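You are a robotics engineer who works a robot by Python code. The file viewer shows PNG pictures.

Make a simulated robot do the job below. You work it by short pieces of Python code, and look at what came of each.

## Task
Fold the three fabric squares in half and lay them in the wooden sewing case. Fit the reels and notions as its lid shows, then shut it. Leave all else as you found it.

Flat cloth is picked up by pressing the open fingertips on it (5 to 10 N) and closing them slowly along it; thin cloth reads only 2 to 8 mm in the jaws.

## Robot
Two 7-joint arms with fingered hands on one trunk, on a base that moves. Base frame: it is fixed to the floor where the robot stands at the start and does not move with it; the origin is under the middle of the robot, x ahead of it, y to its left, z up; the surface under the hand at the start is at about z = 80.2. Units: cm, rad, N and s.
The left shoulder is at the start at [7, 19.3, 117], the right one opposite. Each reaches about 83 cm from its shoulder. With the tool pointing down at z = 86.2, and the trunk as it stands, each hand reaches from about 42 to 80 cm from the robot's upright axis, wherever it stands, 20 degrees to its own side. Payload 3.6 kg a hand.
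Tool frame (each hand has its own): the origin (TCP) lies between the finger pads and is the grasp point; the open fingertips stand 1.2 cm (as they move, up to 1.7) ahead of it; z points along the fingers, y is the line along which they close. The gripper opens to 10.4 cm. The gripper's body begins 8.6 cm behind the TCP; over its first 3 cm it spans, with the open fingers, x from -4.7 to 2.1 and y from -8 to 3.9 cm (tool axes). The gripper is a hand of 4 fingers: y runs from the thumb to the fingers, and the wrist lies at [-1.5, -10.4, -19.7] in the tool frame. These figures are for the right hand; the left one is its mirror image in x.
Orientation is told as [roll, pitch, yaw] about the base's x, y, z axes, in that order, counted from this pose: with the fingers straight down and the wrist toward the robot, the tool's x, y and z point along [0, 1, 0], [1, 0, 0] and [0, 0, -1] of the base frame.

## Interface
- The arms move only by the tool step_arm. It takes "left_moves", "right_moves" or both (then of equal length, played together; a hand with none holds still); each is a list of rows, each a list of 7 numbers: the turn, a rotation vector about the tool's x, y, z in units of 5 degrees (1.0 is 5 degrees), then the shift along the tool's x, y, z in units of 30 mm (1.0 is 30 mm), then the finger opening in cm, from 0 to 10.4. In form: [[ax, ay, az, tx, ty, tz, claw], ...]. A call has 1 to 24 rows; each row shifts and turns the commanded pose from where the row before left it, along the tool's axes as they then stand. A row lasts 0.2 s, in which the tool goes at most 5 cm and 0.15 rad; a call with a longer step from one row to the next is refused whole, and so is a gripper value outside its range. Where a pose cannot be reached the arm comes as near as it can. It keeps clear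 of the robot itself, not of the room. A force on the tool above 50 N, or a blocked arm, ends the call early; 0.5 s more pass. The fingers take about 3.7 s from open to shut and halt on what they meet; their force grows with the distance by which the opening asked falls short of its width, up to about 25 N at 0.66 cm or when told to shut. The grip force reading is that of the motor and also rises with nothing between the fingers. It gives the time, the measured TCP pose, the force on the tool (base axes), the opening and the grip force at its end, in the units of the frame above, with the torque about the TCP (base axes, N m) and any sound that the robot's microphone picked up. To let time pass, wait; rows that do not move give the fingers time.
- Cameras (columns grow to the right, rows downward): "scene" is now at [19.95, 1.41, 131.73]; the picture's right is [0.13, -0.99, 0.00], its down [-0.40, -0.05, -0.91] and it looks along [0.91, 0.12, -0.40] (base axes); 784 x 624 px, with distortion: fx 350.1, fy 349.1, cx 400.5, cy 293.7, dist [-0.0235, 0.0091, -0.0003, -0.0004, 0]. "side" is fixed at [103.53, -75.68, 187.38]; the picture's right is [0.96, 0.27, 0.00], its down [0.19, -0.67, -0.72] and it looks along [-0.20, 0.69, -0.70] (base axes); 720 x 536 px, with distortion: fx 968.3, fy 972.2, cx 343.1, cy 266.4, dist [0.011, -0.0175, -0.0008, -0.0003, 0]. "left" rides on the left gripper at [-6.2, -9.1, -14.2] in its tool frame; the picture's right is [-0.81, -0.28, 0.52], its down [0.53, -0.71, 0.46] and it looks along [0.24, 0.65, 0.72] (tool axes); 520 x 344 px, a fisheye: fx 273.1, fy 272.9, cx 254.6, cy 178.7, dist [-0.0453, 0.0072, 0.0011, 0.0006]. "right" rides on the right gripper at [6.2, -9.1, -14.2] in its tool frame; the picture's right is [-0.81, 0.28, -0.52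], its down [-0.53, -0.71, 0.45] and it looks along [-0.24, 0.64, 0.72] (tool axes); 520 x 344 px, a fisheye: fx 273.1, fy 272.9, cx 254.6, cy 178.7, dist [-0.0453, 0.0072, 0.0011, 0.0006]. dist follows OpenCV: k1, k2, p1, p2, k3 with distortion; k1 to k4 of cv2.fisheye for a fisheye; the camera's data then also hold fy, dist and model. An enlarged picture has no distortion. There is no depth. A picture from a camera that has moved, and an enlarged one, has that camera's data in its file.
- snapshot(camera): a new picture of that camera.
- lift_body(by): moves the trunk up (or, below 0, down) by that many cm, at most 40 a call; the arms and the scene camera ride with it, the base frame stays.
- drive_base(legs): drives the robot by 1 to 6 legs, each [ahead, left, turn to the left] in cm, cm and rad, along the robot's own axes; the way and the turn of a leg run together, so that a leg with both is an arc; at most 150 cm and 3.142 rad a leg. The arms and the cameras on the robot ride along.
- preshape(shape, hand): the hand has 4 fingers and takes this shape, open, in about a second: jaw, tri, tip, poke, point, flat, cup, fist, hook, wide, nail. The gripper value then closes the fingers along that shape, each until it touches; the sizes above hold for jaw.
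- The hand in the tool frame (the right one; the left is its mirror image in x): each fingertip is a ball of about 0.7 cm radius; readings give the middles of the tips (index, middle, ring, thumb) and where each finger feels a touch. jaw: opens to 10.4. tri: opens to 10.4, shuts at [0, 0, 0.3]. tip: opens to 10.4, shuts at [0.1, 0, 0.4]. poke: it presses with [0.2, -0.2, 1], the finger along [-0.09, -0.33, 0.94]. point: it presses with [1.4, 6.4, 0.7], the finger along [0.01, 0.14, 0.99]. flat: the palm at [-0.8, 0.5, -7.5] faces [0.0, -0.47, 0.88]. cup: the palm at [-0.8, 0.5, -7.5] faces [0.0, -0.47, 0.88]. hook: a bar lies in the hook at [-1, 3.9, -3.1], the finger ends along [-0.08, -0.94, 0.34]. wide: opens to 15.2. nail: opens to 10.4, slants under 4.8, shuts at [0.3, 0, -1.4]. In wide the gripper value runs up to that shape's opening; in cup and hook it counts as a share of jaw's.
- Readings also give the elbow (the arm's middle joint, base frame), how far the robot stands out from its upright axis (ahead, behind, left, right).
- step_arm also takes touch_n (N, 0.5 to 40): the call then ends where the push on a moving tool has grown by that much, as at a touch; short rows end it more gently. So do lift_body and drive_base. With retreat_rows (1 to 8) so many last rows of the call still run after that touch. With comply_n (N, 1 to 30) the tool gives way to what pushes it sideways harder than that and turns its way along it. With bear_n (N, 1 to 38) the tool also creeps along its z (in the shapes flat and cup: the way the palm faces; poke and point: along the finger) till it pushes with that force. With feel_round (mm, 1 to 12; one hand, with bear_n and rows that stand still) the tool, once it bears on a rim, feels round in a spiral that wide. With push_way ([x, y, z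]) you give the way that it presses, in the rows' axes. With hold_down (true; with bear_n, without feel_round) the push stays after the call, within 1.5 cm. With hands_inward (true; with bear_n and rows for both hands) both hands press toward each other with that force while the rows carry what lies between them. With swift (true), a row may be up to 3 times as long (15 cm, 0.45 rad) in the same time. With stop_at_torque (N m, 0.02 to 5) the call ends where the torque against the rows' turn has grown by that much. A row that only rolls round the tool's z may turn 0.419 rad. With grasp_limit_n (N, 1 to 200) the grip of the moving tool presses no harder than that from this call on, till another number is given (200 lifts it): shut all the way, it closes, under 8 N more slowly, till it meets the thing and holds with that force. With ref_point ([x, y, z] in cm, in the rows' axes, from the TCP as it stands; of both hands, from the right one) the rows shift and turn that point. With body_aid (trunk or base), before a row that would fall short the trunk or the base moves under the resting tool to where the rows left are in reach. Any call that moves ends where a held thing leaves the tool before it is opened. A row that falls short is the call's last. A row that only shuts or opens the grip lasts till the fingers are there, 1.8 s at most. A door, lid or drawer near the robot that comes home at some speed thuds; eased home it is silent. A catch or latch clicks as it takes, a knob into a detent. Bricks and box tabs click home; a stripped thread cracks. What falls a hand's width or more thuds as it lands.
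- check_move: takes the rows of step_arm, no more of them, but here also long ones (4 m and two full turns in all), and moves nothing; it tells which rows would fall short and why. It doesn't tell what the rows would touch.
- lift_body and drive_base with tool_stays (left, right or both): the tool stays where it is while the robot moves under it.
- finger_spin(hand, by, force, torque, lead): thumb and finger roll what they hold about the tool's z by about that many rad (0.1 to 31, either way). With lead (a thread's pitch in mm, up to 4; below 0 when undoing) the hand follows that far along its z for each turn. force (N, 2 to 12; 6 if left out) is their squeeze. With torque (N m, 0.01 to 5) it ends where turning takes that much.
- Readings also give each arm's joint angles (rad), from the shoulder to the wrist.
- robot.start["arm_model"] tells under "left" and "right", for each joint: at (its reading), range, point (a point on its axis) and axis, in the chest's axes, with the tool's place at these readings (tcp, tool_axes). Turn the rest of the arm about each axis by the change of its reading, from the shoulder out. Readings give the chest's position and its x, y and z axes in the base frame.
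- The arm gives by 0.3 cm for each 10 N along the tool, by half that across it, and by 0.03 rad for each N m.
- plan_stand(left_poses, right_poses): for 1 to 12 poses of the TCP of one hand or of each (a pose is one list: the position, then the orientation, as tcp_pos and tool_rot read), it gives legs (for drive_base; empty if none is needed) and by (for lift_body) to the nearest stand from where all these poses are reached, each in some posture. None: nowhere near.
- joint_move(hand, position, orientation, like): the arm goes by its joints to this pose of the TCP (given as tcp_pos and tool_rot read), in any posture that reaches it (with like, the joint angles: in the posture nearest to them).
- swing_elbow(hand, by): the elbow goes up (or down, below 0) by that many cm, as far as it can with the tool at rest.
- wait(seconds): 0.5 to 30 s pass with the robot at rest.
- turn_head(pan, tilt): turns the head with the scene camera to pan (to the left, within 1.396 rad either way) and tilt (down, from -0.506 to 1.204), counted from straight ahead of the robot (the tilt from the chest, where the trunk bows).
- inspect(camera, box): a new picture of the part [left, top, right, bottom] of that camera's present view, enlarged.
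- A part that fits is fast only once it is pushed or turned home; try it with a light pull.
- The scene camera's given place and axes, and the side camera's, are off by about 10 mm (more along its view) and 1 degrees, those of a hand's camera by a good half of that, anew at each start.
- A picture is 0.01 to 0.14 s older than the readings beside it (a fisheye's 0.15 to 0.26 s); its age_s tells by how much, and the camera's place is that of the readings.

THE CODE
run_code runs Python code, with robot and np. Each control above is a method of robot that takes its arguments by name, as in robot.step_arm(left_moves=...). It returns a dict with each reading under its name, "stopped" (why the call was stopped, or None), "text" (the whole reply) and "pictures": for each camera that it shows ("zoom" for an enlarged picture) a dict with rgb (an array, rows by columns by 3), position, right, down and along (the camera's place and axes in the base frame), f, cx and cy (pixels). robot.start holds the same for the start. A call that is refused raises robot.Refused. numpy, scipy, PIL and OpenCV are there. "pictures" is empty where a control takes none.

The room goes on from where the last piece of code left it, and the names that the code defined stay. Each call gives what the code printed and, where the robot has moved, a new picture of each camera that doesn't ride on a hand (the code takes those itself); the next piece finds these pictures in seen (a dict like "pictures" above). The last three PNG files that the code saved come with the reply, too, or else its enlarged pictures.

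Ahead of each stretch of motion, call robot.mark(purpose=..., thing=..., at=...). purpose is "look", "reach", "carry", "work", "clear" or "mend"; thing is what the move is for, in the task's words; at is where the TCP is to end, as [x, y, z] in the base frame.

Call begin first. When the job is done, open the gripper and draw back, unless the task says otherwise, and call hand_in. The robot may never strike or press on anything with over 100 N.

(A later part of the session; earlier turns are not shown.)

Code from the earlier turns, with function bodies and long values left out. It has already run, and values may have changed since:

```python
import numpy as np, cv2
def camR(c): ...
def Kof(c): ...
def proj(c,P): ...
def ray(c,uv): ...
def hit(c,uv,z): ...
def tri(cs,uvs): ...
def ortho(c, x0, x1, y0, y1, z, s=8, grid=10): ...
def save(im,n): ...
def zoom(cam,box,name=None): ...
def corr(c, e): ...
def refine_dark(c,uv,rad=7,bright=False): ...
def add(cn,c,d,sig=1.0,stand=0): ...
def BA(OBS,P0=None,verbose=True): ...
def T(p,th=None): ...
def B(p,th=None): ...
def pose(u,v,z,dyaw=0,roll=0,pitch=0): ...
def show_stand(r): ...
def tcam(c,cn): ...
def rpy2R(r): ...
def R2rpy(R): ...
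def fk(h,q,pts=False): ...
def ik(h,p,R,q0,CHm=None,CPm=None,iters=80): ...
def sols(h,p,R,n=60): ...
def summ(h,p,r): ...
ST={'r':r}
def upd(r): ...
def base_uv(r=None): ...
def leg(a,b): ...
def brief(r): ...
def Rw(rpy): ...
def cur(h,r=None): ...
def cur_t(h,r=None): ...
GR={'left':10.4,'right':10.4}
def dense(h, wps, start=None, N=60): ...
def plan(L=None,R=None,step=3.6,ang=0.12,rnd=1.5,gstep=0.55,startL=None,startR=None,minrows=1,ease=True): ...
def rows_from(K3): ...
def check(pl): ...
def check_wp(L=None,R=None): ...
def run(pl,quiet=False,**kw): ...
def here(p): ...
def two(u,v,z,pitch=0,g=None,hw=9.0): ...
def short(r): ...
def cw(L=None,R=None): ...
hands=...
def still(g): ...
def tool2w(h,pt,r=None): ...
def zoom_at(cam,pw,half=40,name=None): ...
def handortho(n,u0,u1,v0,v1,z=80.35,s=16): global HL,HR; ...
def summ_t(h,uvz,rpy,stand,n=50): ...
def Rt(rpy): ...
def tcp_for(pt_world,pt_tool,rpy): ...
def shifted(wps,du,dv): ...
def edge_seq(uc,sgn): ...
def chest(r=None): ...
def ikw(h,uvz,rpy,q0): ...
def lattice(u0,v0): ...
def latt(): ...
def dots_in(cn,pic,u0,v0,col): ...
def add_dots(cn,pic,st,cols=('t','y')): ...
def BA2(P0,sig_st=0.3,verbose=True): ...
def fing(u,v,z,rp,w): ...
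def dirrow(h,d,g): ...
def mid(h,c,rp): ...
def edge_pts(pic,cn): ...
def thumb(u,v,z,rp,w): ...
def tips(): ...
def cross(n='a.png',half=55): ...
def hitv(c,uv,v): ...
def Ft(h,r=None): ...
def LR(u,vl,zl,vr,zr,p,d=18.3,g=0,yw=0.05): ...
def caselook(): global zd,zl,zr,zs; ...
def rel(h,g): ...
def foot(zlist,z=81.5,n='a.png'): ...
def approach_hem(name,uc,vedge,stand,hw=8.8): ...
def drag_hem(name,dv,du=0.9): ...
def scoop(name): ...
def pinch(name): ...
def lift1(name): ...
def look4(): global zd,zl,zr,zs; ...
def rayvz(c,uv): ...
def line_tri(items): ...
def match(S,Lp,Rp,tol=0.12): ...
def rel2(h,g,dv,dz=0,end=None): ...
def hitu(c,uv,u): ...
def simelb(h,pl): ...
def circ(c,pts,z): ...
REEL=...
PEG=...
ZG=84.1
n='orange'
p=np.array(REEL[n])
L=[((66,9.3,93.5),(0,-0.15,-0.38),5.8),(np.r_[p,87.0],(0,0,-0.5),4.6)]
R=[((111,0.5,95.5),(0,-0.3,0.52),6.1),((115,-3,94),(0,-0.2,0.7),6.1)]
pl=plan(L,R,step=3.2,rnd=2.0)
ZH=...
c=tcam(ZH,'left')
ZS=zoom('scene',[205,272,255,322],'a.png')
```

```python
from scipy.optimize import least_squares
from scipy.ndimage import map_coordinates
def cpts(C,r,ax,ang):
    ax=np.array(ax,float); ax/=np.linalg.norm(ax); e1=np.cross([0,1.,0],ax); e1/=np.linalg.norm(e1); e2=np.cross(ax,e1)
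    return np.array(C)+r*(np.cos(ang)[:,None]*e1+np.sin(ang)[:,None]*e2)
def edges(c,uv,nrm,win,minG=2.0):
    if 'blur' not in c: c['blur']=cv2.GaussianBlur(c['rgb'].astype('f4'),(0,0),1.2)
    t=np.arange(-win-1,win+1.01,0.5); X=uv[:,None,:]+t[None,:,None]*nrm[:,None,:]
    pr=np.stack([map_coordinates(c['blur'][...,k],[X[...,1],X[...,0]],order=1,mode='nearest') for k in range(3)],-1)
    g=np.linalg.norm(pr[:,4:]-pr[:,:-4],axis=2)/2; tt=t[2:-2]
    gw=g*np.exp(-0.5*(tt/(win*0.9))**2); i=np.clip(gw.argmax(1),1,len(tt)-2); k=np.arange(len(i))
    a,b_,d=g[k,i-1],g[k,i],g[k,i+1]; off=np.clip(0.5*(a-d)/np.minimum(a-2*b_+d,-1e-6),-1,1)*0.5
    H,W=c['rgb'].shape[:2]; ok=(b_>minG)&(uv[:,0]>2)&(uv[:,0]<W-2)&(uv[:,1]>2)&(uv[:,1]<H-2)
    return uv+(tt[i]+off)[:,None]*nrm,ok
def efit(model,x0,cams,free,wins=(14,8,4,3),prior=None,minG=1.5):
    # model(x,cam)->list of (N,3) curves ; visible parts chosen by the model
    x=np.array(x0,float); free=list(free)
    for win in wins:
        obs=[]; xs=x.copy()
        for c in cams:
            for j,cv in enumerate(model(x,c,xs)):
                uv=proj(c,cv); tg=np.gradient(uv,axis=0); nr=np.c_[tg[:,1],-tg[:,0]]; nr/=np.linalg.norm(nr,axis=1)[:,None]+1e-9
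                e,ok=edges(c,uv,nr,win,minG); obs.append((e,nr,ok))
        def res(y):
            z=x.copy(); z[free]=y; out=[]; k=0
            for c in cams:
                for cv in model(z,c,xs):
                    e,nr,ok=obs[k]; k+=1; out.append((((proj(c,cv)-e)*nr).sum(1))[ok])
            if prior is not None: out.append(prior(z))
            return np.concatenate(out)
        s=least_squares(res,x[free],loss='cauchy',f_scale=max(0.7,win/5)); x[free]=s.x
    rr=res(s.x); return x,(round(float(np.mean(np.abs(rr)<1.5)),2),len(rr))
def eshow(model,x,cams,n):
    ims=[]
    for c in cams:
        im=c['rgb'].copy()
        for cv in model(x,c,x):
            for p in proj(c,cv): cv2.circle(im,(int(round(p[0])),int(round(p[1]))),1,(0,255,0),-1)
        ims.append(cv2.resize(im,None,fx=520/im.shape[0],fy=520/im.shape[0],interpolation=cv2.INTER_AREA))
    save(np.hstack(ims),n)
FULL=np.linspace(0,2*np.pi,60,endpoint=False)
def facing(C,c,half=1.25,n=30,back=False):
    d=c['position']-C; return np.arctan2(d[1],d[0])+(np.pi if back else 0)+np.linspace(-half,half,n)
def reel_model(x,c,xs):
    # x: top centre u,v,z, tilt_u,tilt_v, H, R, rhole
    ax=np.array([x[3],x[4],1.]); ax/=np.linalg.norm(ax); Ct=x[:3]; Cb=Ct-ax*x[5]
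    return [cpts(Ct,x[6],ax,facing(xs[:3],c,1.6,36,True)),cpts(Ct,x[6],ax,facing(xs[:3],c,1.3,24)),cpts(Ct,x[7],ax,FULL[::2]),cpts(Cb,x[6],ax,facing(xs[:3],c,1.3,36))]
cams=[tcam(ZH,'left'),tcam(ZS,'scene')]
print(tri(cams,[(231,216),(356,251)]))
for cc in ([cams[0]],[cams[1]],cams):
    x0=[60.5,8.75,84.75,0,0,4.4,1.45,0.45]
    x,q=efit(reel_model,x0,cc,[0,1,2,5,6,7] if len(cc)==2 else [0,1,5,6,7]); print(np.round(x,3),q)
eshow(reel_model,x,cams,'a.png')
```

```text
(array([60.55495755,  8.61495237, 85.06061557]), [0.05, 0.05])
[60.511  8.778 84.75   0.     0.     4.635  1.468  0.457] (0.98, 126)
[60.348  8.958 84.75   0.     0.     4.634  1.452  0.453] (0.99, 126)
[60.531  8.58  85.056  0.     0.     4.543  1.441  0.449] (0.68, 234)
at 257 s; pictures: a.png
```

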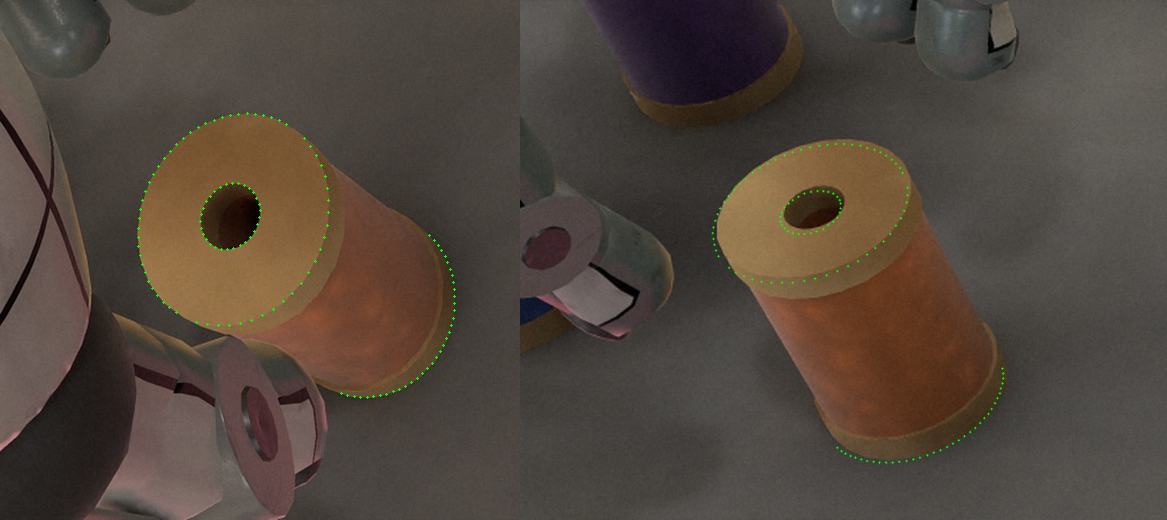

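```python
ZG=84.3
def ydir(yw): return np.array([-np.sin(yw),np.cos(yw)])
p=np.array([60.53,8.61])-0.05*ydir(-0.5)
r=run(plan([(np.r_[p,ZG],(0,0,-0.5),4.0)],None,step=1.3,rnd=0),quiet=True)
r=upd(robot.step_arm(left_moves=[still(0)],grasp_limit_n=8)); GR['left']=0; brief(r); print(r['left_fingertips'])
ZH=zoom_at('left',tool2w('left',[0,0,1.5]),50); ZS=zoom('scene',[200,265,260,325])
cams=[tcam(ZH,'left'),tcam(ZS,'scene')]; save(np.hstack([ZH['rgb'],cv2.resize(ZS['rgb'],(647,520))]),'a.png')
```

```text
t=260.0 stopped=None base=[ 87.754 -47.423   1.573]
 l uvz=[60.49  8.58 84.29] rpy=[-0.005  0.    -0.497] F=[0.1 0.3 0.1] w=2.17 gf=6.7 elbow=[ 46. -27. 100.] q=[ 1.02  0.84 -0.47  1.65  1.05 -1.14 -0.14]
 r uvz=[114.96  -3.    94.04] rpy=[-0.005 -0.204  0.695] F=[-0.1 -0.   0.2] w=6.12 gf=0.1 elbow=[137. -39. 110.] q=[ 0.23  1.35  0.19  2.16  1.51 -0.79 -0.22]
left_mean force: [0.3, 0.41, 0.26] | left_touch: [[-0.63, 1.19, 0.4], [0.56, 1.34, 0.39], -, [-0.06, -1.44, 0.26]] | right_mean force: [0.0, -0.08, -0.01] | left joints allow a turn about the tool's z of: [1.745, -1.745] | chest position: [73.71, -63.54, 118.05]
[[-0.87, 1.68, 0.39], [0.91, 1.73, 0.45], [2.53, -0.75, -6.01], [-0.01, -2.01, 0.33]]
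at 260 s; pictures: scene, side, a.png
```

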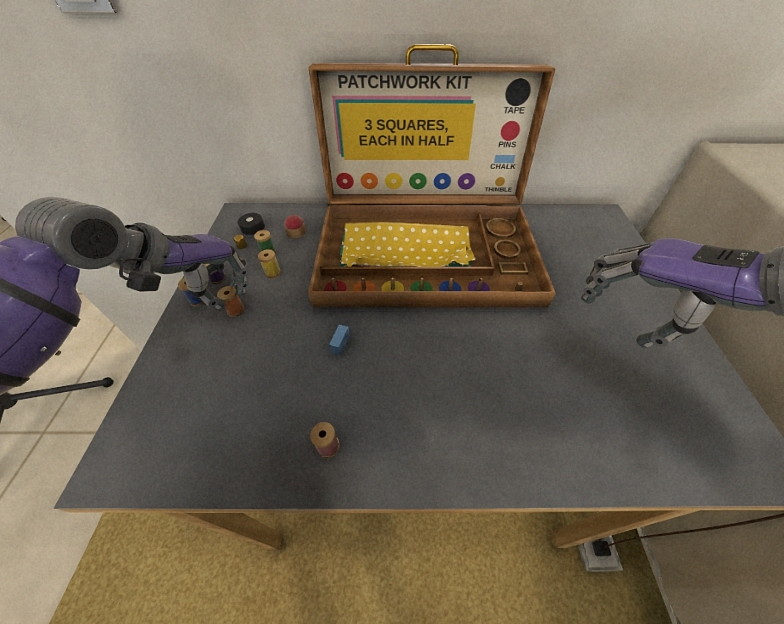

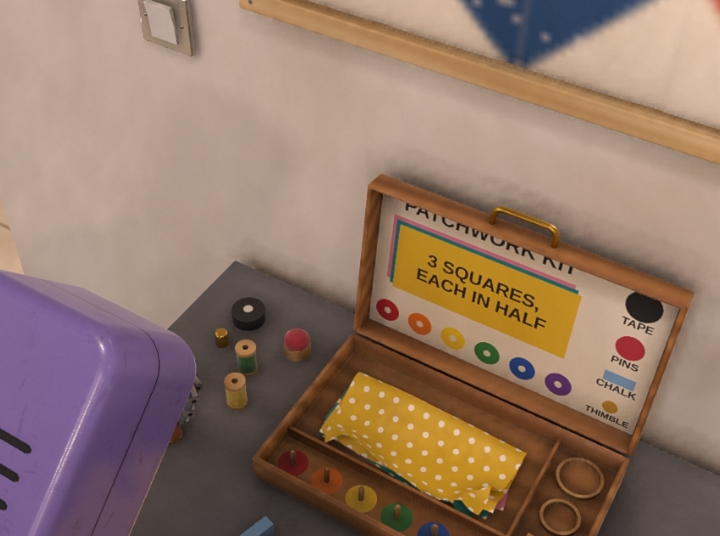

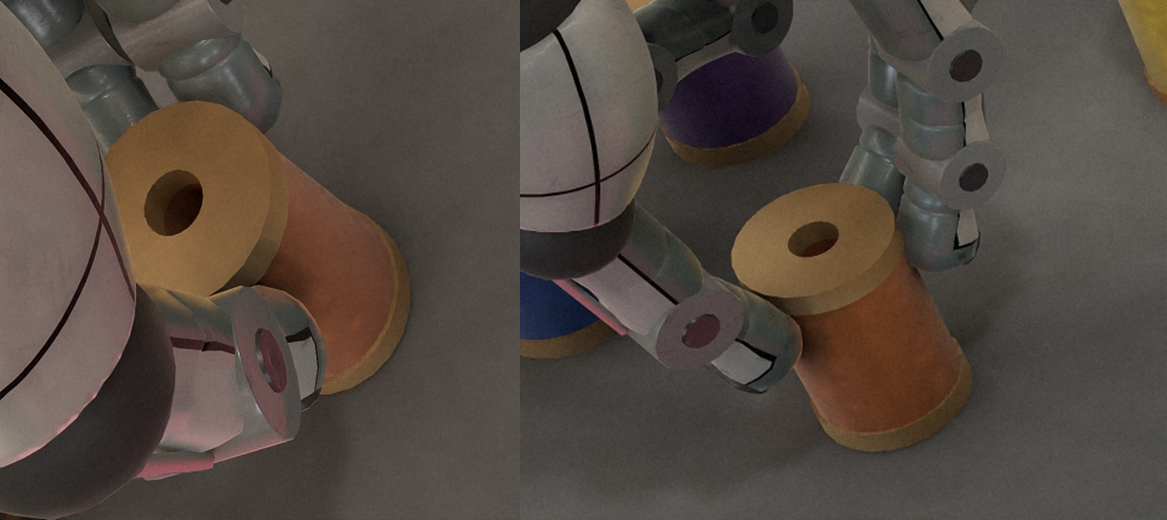

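```python
def to_tool(h,p,vec=False):
    P_,R_=cur(h); return R_.T@(B(p)-(0 if vec else P_))
def from_tool(h,t,vec=False):
    P_,R_=cur(h); return T(R_@np.array(t)+(0 if vec else P_))
RH,RR,RHO=4.56,1.445,0.45
for cc,x0 in (([cams[0]],[60.53,8.61,85.0,0,0,RH,RR,RHO]),([cams[1]],[60.5,8.68,85.0,0,0,RH,RR,RHO])):
    x,q=efit(reel_model,x0,cc,[0,1,3,4],wins=(20,10,5,3)); print(np.round(x,3),q)
    ax=np.array([x[3],x[4],1]); print('  top',np.round(to_tool('left',x[:3]),2),'bottom',np.round(to_tool('left',x[:3]-ax*RH),2))
    x,q=efit(reel_model,x,cc,[0,1,2,3,4],wins=(5,3)); print(np.round(x,3),q)
    if cc[0] is cams[0]: xl=x
eshow(reel_model,xl,cams,'a.png')
```

```text
[6.0415e+01 8.5390e+00 8.5000e+01 1.3000e-02 1.2000e-02 4.5600e+00
 1.4450e+00 4.5000e-01] (0.89, 118)
  top [ 0.04 -0.07 -0.71] bottom [ 0.09 -0.15  3.85]
[6.0415e+01 8.5100e+00 8.5039e+01 1.3000e-02 1.0000e-02 4.5600e+00
 1.4450e+00 4.5000e-01] (0.88, 118)
[6.0446e+01 8.5890e+00 8.5000e+01 5.0000e-03 2.0000e-02 4.5600e+00
 1.4450e+00 4.5000e-01] (1.0, 126)
  top [ 0.04 -0.01 -0.71] bottom [ 0.04 -0.1   3.85]
[6.0553e+01 8.4460e+00 8.5166e+01 7.0000e-03 1.6000e-02 4.5600e+00
 1.4450e+00 4.5000e-01] (1.0, 126)
at 260 s; pictures: a.png
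```

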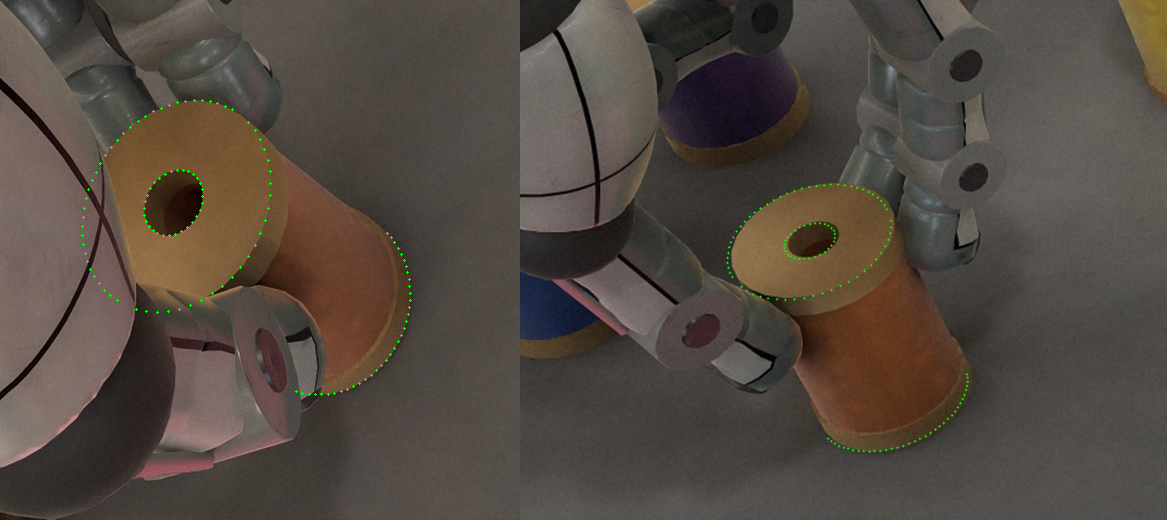

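```python
np.set_printoptions(suppress=True)
YP=-0.7
def carry_reel(n,bt,lift=4.0,via=None):
    p,rp=cur_t('left'); q=np.array(PEG[n]); tgt=tcp_for(np.r_[q,86.2],bt,(0,0,YP))
    robot.mark(purpose='carry',thing=n+' reel',at=list(B(tgt-[0,0,4.9])))
    d=tgt-p; d[2]=0; dn=d/np.linalg.norm(d)
    W=[(p+[0,0,lift],None,0),(np.r_[(p+dn*2.5)[:2],91.0],(0,0,rp[2]+(YP-rp[2])*0.12),0),(np.r_[(tgt-dn*3)[:2],91.2],(0,0,rp[2]+(YP-rp[2])*0.92),0),(tgt,(0,0,YP),0)]
    pl=plan(W,None,step=3.0,rnd=0.9); c=robot.check_move(left_moves=pl[0]['left'][:24])
    if 'short' in c['text']: short(c); return None
    return run(pl)
BT=np.array([0.09,-0.15,3.85])
r=carry_reel('orange',BT)
def peglook(n):
    global ZH,ZS,ZR_,cams
    q=B(np.r_[PEG[n],85.5])
    ZH=zoom_at('left',q,60); ZS=zoom_at('scene',q,33); ZR_=zoom_at('right',q,33)
    cams=[tcam(ZH,'left'),tcam(ZS,'scene'),tcam(ZR_,'right')]
    save(np.hstack([ZH['rgb'],cv2.resize(ZS['rgb'],(647,520)),ZR_['rgb']]),'a.png')
peglook('orange')
```

```text
t=262.8 stopped=None base=[ 87.754 -47.423   1.573]
 l uvz=[82.21 12.84 89.91] rpy=[ 0.005  0.007 -0.709] F=[-0.1  0.2 -0.6] w=2.23 gf=8.2 elbow=[ 58. -16. 100.] q=[ 1.38  0.38 -0.73  1.52  0.85 -1.34 -0.  ]
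 r uvz=[114.95  -3.    94.04] rpy=[-0.005 -0.204  0.695] F=[ 0.3 -0.  -0.2] w=6.12 gf=0.1 elbow=[137. -39. 110.] q=[ 0.23  1.35  0.19  2.16  1.51 -0.79 -0.22]
left_touch: [[-0.62, 1.12, 0.47], [0.66, 1.28, 0.44], -, [0.04, -1.35, 0.31]] | left joints allow a turn about the tool's z of: [1.222, -2.094] | chest position: [73.7, -63.54, 118.05]
at 263 s; pictures: scene, side, a.png
```

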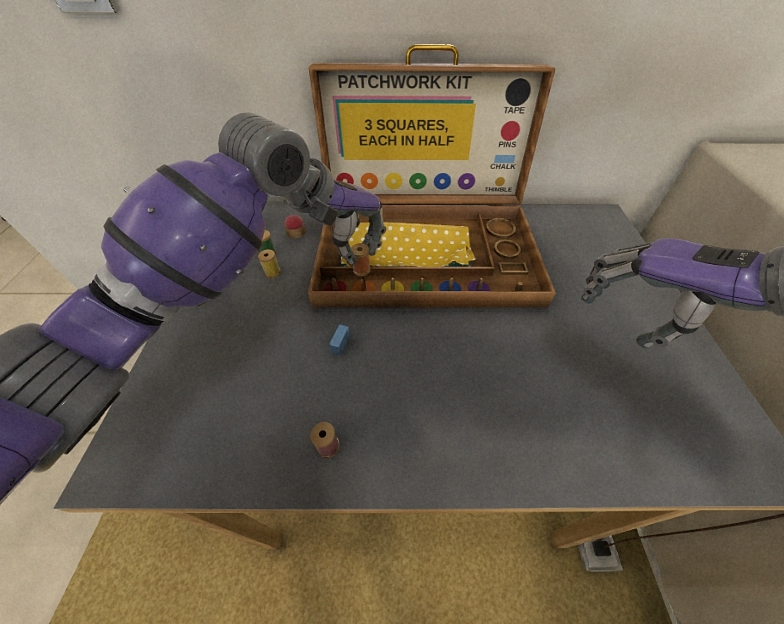

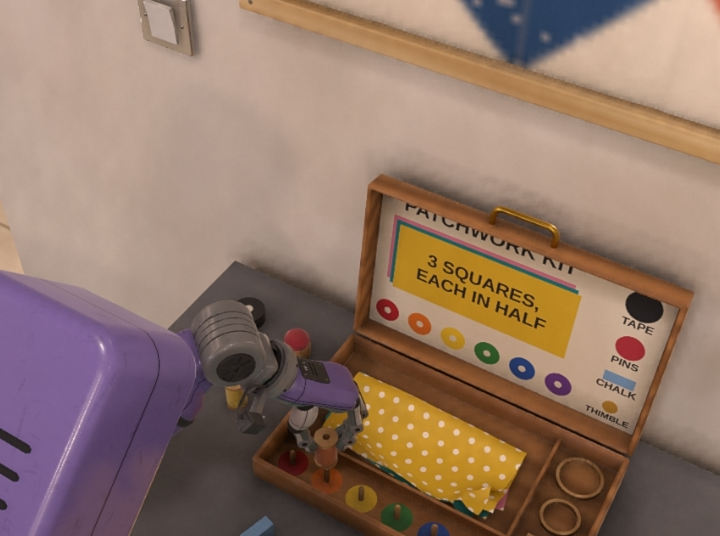

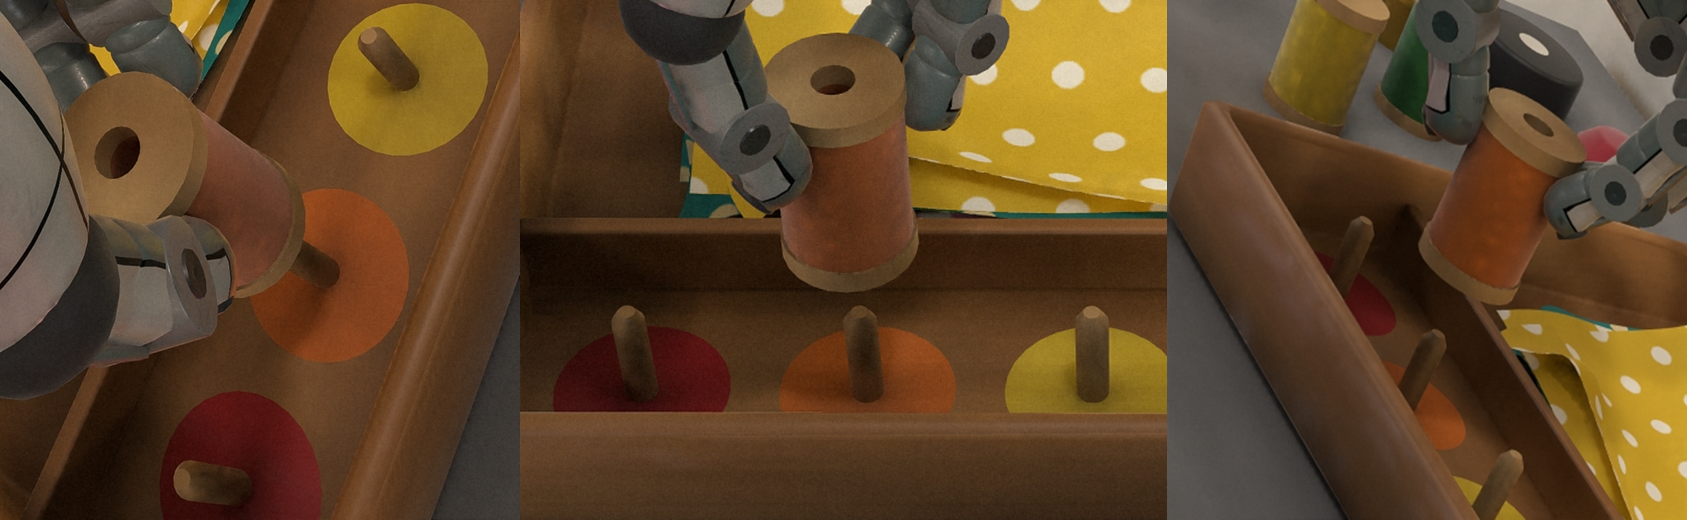

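```python
def sidelines(C,r,ax,z0,z1,c,Cs,n=10):
    d=c['position']-Cs; a=np.arctan2(d[1],d[0]); dd=np.arccos(r/np.hypot(d[0],d[1])); out=[]
    for s in(-1,1):
        o=r*np.array([np.cos(a+s*dd),np.sin(a+s*dd),0]); out.append(np.array(C)+o+np.linspace(z0,z1,n)[:,None]*np.array(ax))
    return out
def peg_model(x,c,xs):
    # u,v,zfloor,Rdisc,rpeg,H,rtip
    C=x[:3]; up=np.array([0,0,1.])
    return [cpts(C,x[3],up,FULL),cpts(C+up*x[5],x[6],up,facing(xs[:3],c,1.5,10,True))]+sidelines(C,x[4],up,0.2,x[5]-0.6,c,xs[:3])
x,q=efit(peg_model,[87.13,12.88,81.3,1.9,0.385,2.55,0.2],[cams[0]],[0,1,3,4,5],wins=(10,6,3)); print('yellow',np.round(x,3),q)
x,q=efit(peg_model,[76.96,12.88,81.3,1.9,0.385,2.55,0.2],[cams[0]],[0,1,3,4,5],wins=(10,6,3)); print('red',np.round(x,3),q)
PG=x[3:]
def reel_model2(x,c,xs):
    ax=np.array([x[3],x[4],1.]); ax/=np.linalg.norm(ax)
    return reel_model(x,c,xs)
def pegfit(n,bt,show=True,use=(0,1,2),zf=81.3):
    Cb=from_tool('left',bt); Ct=from_tool('left',np.array([0.04,-0.07,bt[2]-RH])); ax=(Ct-Cb)/RH
    A=[];b=[];res=[]
    for i in use:
        c=cams[i]; w=(16,9,5,3) if i==0 else (22,12,6,3)
        xr,q1=efit(reel_model,[*Ct,ax[0],ax[1],RH,RR,RHO],[c],[0,1],wins=w[:2]); xr,q1=efit(reel_model,xr,[c],[0,1,3,4],wins=w[1:],prior=lambda z:(z[3:5]-ax[:2])*30)
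        a=np.array([xr[3],xr[4],1]); a/=np.linalg.norm(a); bot=xr[:3]-a*RH
        off=xr[:2]-Ct[:2] if i else np.zeros(2)
        xp,q2=efit(peg_model,[*(np.array(PEG[n])+off),zf,*PG],[c],[0,1],wins=w)
        d=bot-c['position']; sl=d[:2]/d[2]; dl=bot[:2]-xp[:2]
        print(' cam',i,'bottom',np.round(bot,2),'tilt',np.round(xr[3:5],3),q1,'peg',np.round(xp[:2],2),q2,'delta',np.round(dl,2),'slope',np.round(sl,2))
        wt=1.0 if i==0 else 0.7
        A+=[np.array([1,0,sl[0]])*wt,np.array([0,1,sl[1]])*wt]; b+=list(dl*wt); res.append((xr,xp,bot))
    A.append([0,0,0.25]); b.append(0)
    s=np.linalg.lstsq(np.array(A),np.array(b),rcond=None)[0]; print(' offset',np.round(s,3),'resid',np.round(np.array(A)@s-b,2))
    if show:
        ims=[]
        for i,(xr,xp,_) in zip(use,res):
            c=cams[i]; im=c['rgb'].copy()
            for cv in reel_model(xr,c,xr)+peg_model(xp,c,xp):
                for p in proj(c,cv): cv2.circle(im,(int(round(p[0])),int(round(p[1]))),1,(0,255,0),-1)
            ims.append(cv2.resize(im,None,fx=520/im.shape[0],fy=520/im.shape[0],interpolation=cv2.INTER_AREA))
        save(np.hstack(ims),'a.png')
    return s,res
s,res=pegfit('orange',BT)
```

```text
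yellow [87.244 12.892 81.3    1.994  0.368  2.56   0.2  ] (0.98, 90)
red [77.04  12.862 81.3    1.994  0.375  2.59   0.2  ] (0.95, 66)
 cam 0 bottom [82.09 12.78 86.06] tilt [0.004 0.009] (0.92, 118) peg [82.14 12.88] (0.94, 70) delta [-0.05 -0.09] slope [-0.05 -0.57]
 cam 1 bottom [82.14 12.82 86.06] tilt [0.    0.018] (0.93, 127) peg [82.16 12.89] (0.89, 79) delta [-0.02 -0.07] slope [ 0.15 -1.  ]
 cam 2 bottom [81.56 13.27 86.06] tilt [0.011 0.001] (0.72, 128) peg [81.86 13.17] (0.87, 68) delta [-0.3  0.1] slope [ 1.75 -1.42]
 offset [-0.037 -0.171 -0.15 ] resid [ 0.02  0.01 -0.03  0.03 -0.   -0.04 -0.04]
at 263 s; pictures: a.png
```

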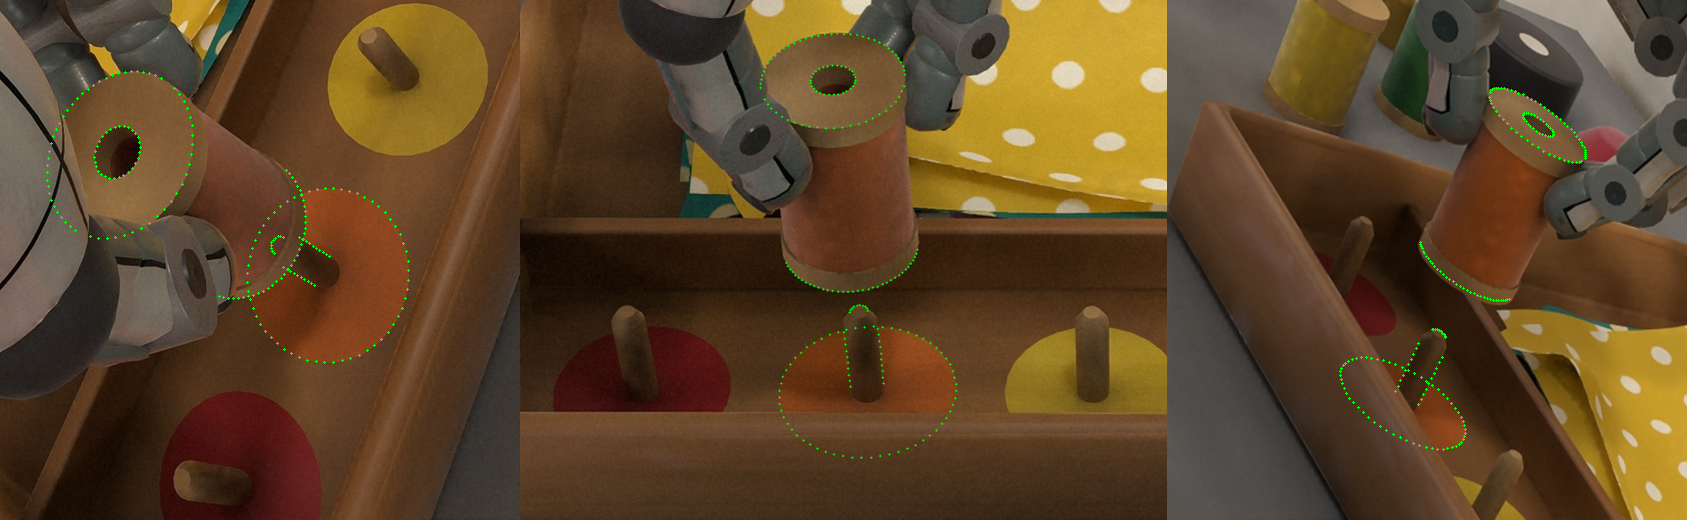

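```python
def descend(h,d,total,g=0,touch=3.5,steps=None):
    w=np.array(steps or [0.7,0.8,0.55,0.45,0.5,0.6,0.55,0.4,0.25]); w=w/w.sum()*total
    rows=[dirrow(h,[d[0]*k,d[1]*k,-dz],g) for dz,k in zip(w,[0.6,0.4]+[0]*20)]
    r=upd(robot.step_arm(**{h+'_moves':rows},touch_n=touch)); brief(r); return r
r=descend('left',(0.04,0.12),4.8); print('bottom',np.round(from_tool('left',BT),2)); peglook('orange')
```

```text
t=265.2 stopped=None base=[ 87.754 -47.423   1.573]
 l uvz=[82.19 12.93 85.13] rpy=[ 0.005  0.005 -0.709] F=[ 0.3 -0.   0.9] w=2.23 gf=8.6 elbow=[ 59. -17.  98.] q=[ 1.31  0.37 -0.75  1.46  0.82 -1.23 -0.05]
 r uvz=[114.96  -3.    94.04] rpy=[-0.005 -0.204  0.695] F=[-0.   0.1  0.2] w=6.12 gf=0.0 elbow=[137. -39. 110.] q=[ 0.23  1.35  0.19  2.16  1.51 -0.79 -0.22]
left_touch: [[-0.55, 1.29, 0.38], [0.59, 1.32, 0.4], -, [-0.01, -1.44, 0.36]] | left joints allow a turn about the tool's z of: [1.222, -2.269] | chest position: [73.71, -63.54, 118.05]
bottom [82.   12.88 81.28]
at 265 s; pictures: scene, side, a.png
```

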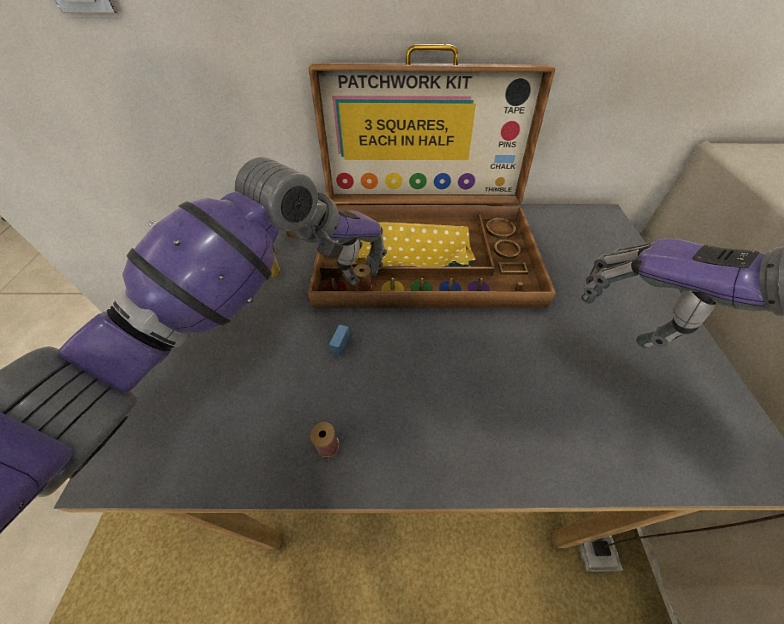

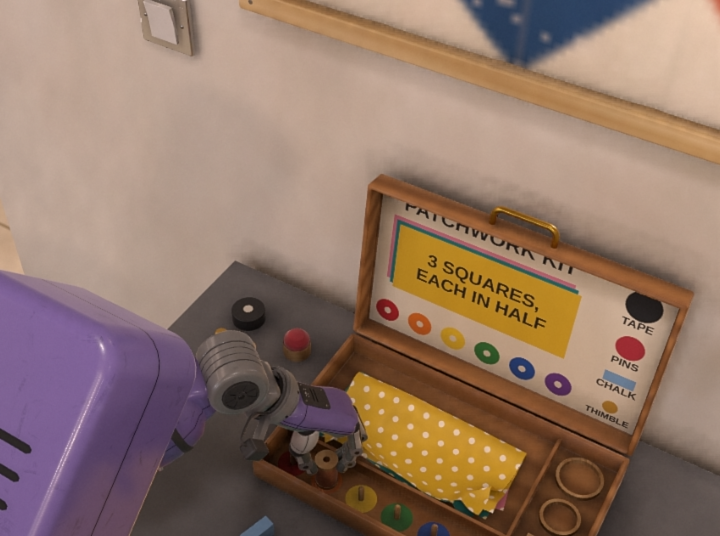

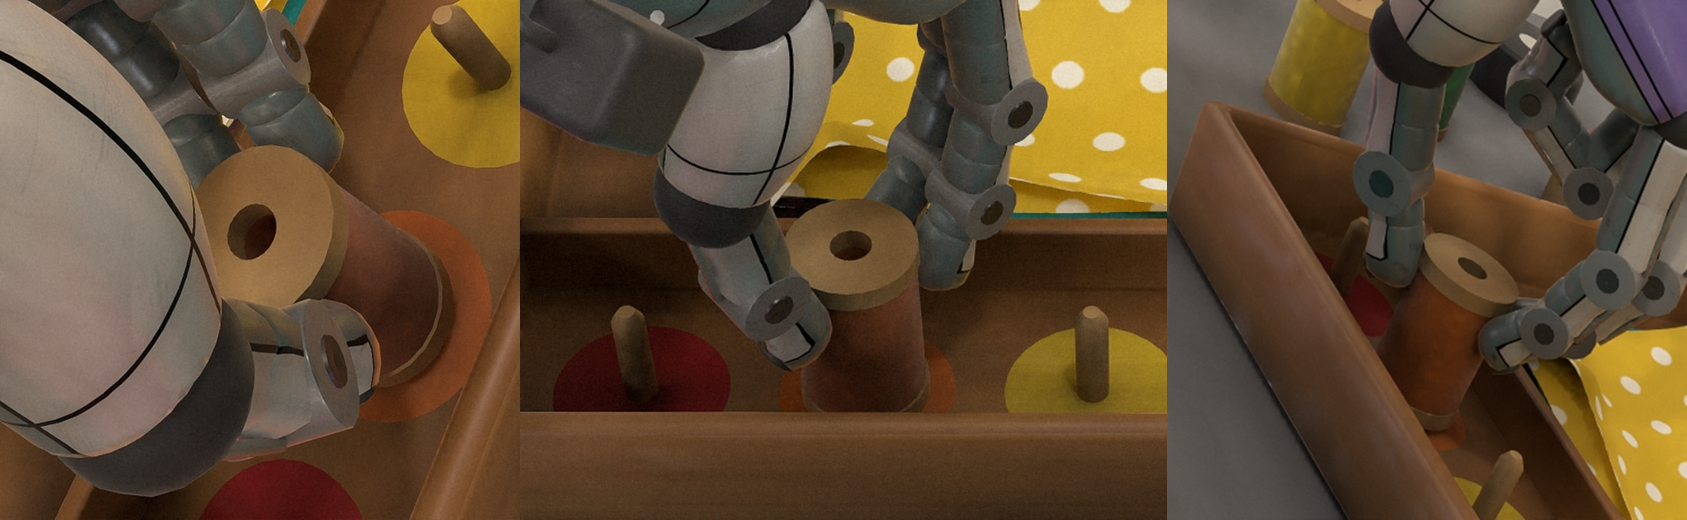

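```python
def release_to(n_old,n,yw,zh=87.2,mid=None):
    p,rp=cur_t('left'); t=np.r_[np.array(REEL[n])+[0.05,-0.08],zh]
    robot.mark(purpose='clear',thing=n_old+' reel',at=list(B(p+[0,0,3])))
    r=upd(robot.step_arm(left_moves=[still(3.4)])); GR['left']=3.4
    robot.mark(purpose='reach',thing=n+' reel',at=list(B(np.r_[t[:2],ZG])))
    d=t-p; d[2]=0; dn=d/np.linalg.norm(d)
    W=[(p+[0,0,2.6],None,3.6),(np.r_[(p+dn*2.5)[:2],89.3],(0,0,rp[2]+(yw-rp[2])*0.12),4.2),(np.r_[(t-dn*2.5)[:2],89.0],(0,0,rp[2]+(yw-rp[2])*0.95),4.6),(t,(0,0,yw),4.6)]
    pl=plan(W,None,step=3.0,rnd=0.7); c=robot.check_move(left_moves=pl[0]['left'][:24])
    if 'short' in c['text']: short(c); return None
    return run(pl)
def reelfind(n):
    global ZH
    p=np.array(REEL[n])+[0.08,-0.08]; ZH=zoom_at('left',B(np.r_[p,84]),45); c=tcam(ZH,'left')
    x,q=efit(reel_model,[*p,85.0,0,0,RH,RR,RHO],[c],[0,1],wins=(24,12,6,3)); print(n,'found',np.round(x[:2],2),q)
    eshow(reel_model,x,[c],'b.png'); return x[:2],q[0]
def reelgrip(p,yw):
    global ZH
    p=p+0.1*ydir(yw)
    r=run(plan([(np.r_[p,ZG],(0,0,yw),4.0)],None,step=1.3,rnd=0),quiet=True)
    r=upd(robot.step_arm(left_moves=[still(0)],grasp_limit_n=8)); GR['left']=0; brief(r)
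    ZH=zoom_at('left',tool2w('left',[0,0,1.5]),50); c=tcam(ZH,'left')
    x,q=efit(reel_model,[*from_tool('left',[0.04,-0.07,0])[:2],85.0,0,0,RH,RR,RHO],[c],[0,1,3,4],wins=(20,10,5,3))
    ax=np.array([x[3],x[4],1]); bt=to_tool('left',x[:3]-ax/np.linalg.norm(ax)*RH); print('in hand: top',np.round(to_tool('left',x[:3]),2),'bottom',np.round(bt,2),'tilt',np.round(x[3:5],3),q)
    eshow(reel_model,x,[c],'c.png'); return bt,(q[0]>0.7 and np.abs(x[3:5]).max()<0.045 and 1.9<r['left_grip_width']<2.6)
def fetch(n_old,n,yw):
    global BT,s,res
    r=release_to(n_old,n,yw)
    if r is None or r['stopped']: return False
    p,q=reelfind(n)
    if q<0.75 or np.linalg.norm(p-REEL[n])>0.6: return False
    BT,ok=reelgrip(p,yw)
    if not ok: return False
    r=carry_reel(n,BT)
    if r is None or r['stopped']: return False
    peglook(n); s,res=pegfit(n,BT); return True
PEG={'red':(77.04,12.88),'orange':(82.14,12.9),'yellow':(87.24,12.91),'green':(92.34,12.93),'blue':(97.44,12.94),'purple':(102.54,12.95)}
print(fetch('orange','yellow',-0.6))
```

```text
t=268.9 stopped=None base=[ 87.754 -47.423   1.573]
 l uvz=[64.5  17.39 87.11] rpy=[ 0.     0.    -0.597] F=[ 0.6  0.2 -0.4] w=4.58 gf=0.1 elbow=[ 52. -19. 102.] q=[ 1.37  0.59 -0.59  1.23  1.06 -1.21 -0.35]
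 r uvz=[114.95  -3.    94.04] rpy=[-0.005 -0.204  0.695] F=[0.  0.2 0.3] w=6.12 gf=0.0 elbow=[137. -39. 110.] q=[ 0.23  1.35  0.2   2.16  1.51 -0.8  -0.22]
left joints allow a turn about the tool's z of: [0.698, -2.269] | chest position: [73.71, -63.52, 117.95]
yellow found [64.12 17.43] (0.5, 84)
False
at 269 s; pictures: scene, side, b.png
```

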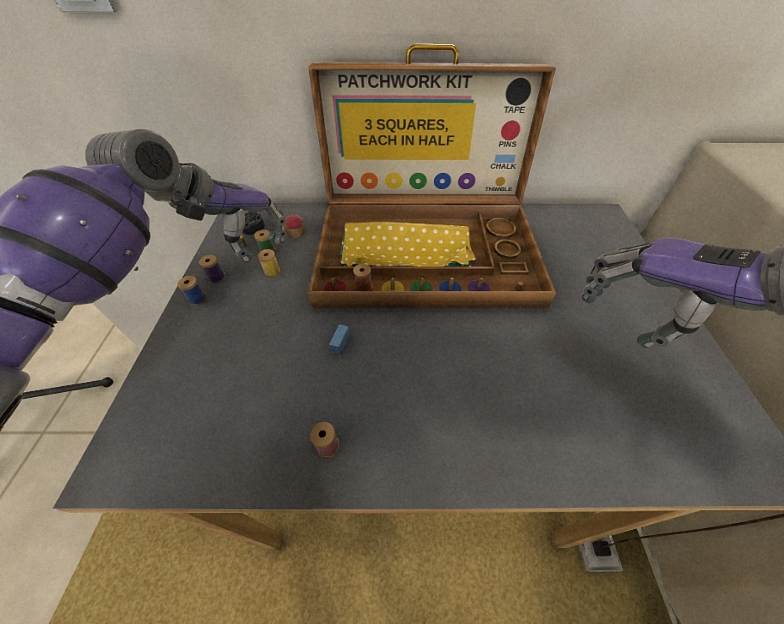

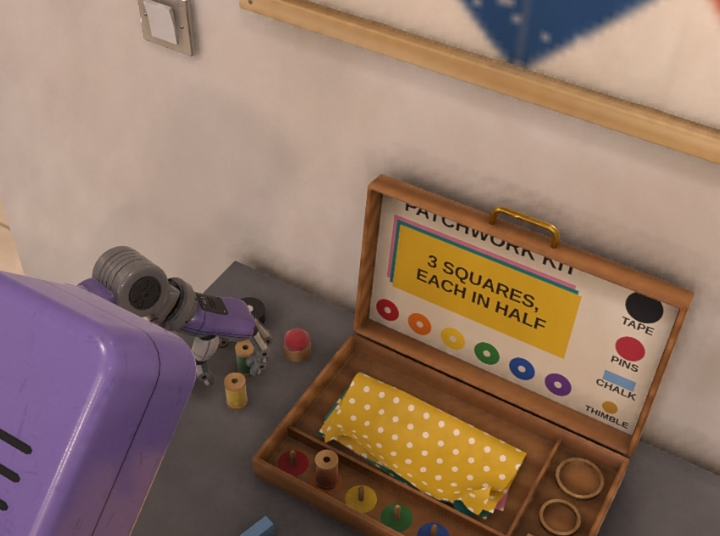

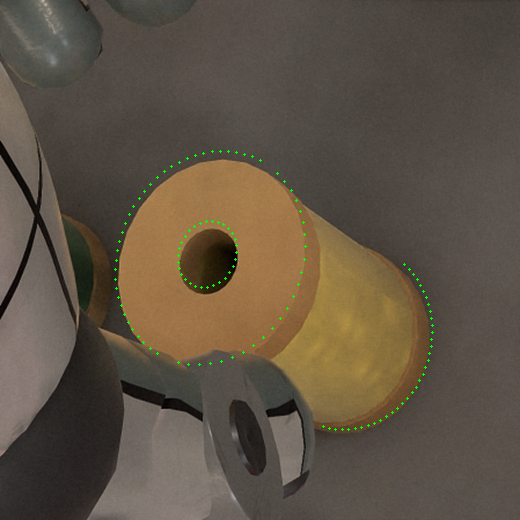

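```python
def holeinit(c,p,z=85.0,rad=1.2):
    # darkest blob near the expected hole, in a top view at height z
    s_=40; im=ortho(c,p[0]-2.5,p[0]+2.5,p[1]-2.5,p[1]+2.5,z,s_,grid=0).astype('f4')[...,0]
    yy,xx=np.mgrid[-60:61,-60:61]; rr=np.hypot(xx,yy)/s_
    k=((rr>0.5)&(rr<1.35)).astype('f4'); k/=k.sum(); k2=(rr<0.42).astype('f4'); k-=k2/k2.sum()
    sc=cv2.filter2D(im,-1,k); yy,xx=np.mgrid[:im.shape[0],:im.shape[1]]; sc[np.hypot(xx-100,yy-100)>rad*s_]=-1e9
    j,i=np.unravel_index(sc.argmax(),sc.shape); return np.array([p[0]-2.5+i/s_,p[1]+2.5-j/s_])
def reelfind(n):
    global ZH
    p=np.array(REEL[n]); ZH=zoom_at('left',B(np.r_[p,84]),45); c=tcam(ZH,'left'); p0=holeinit(c,p)
    x,q=efit(reel_model,[*p0,85.0,0,0,RH,RR,RHO],[c],[0,1],wins=(12,6,3)); print(n,'found',np.round(p0,2),np.round(x[:2],2),q)
    eshow(reel_model,x,[c],'b.png'); return x[:2],q[0]
p,q=reelfind('yellow')
for n in REEL:
    if n=='orange': continue
    for cn,hf in(('scene',25),('side',30)):
        try:
            zz=zoom_at(cn,B(np.r_[REEL[n],83]),hf); c=tcam(zz,cn); p0=holeinit(c,REEL[n]); x,q=efit(reel_model,[*p0,85.0,0,0,RH,RR,RHO],[c],[0,1],wins=(12,6,3)); print(n,cn,np.round(x[:2],2),q,REEL[n])
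        except Exception as e: print(n,cn,'x')
```

```text
yellow found [64.04 17.33] [64.05 17.39] (0.37, 123)
red scene [ 79.27 -13.87] (0.91, 126) (79.18, -13.84)
numpy/_core/fromnumeric.py:3860: RuntimeWarning: Mean of empty slice.
  return _methods._mean(a, axis=axis, dtype=dtype,
numpy/_core/_methods.py:144: RuntimeWarning: invalid value encountered in scalar divide
  ret = ret.dtype.type(ret / rcount)
red side [ 79.18 -12.64] (nan, 0) (79.18, -13.84)
yellow scene [64.63 17.61] (0.8, 126) (64.49, 17.58)
yellow side [64.49 17.61] (0.84, 126) (64.49, 17.58)
green scene [62.4  23.22] (0.9, 109) (62.25, 23.27)
green side [62.27 23.23] (0.84, 96) (62.25, 23.27)
blue scene [53.07 10.86] (0.84, 126) (52.98, 10.81)
blue side [51.89 10.59] (0.8, 5) (52.98, 10.81)
purple scene [54.69 16.09] (0.79, 125) (54.6, 16.07)
purple side [53.83 15.42] (0.55, 20) (54.6, 16.07)
at 269 s; pictures: b.png
```

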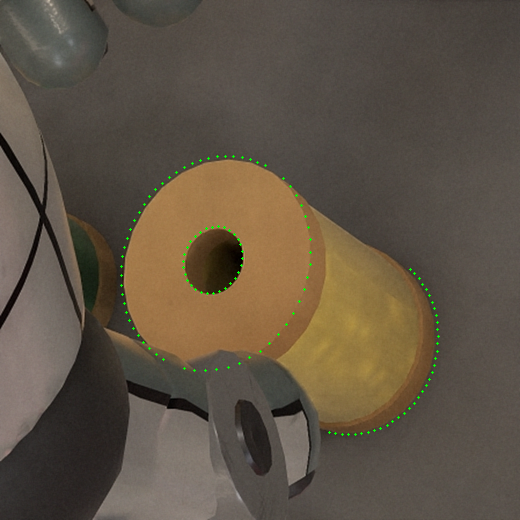

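```python
print(ZH.get('age_s'))
r=upd(robot.wait(seconds=0.5)); brief(r); p,q=reelfind('yellow'); print(ZH.get('age_s'))
```

```text
0.245
t=269.4 stopped=None base=[ 87.754 -47.423   1.573]
 l uvz=[64.53 17.37 87.12] rpy=[ 0.002 -0.    -0.597] F=[ 0.5  0.2 -0.4] w=4.58 gf=0.1 elbow=[ 52. -19. 102.] q=[ 1.36  0.59 -0.59  1.24  1.05 -1.21 -0.35]
 r uvz=[114.96  -3.    94.04] rpy=[-0.005 -0.204  0.695] F=[ 0.  -0.1 -0.2] w=6.12 gf=0.1 elbow=[137. -39. 110.] q=[ 0.23  1.35  0.2   2.16  1.51 -0.8  -0.22]
left_mean force: [0.48, 0.06, -0.4] | right_mean force: [0.01, 0.11, -0.04] | chest position: [73.71, -63.52, 117.95]
yellow found [64.56 17.53] [64.57 17.56] (0.98, 126)
0.223
at 269 s; pictures: scene, side, b.png
```

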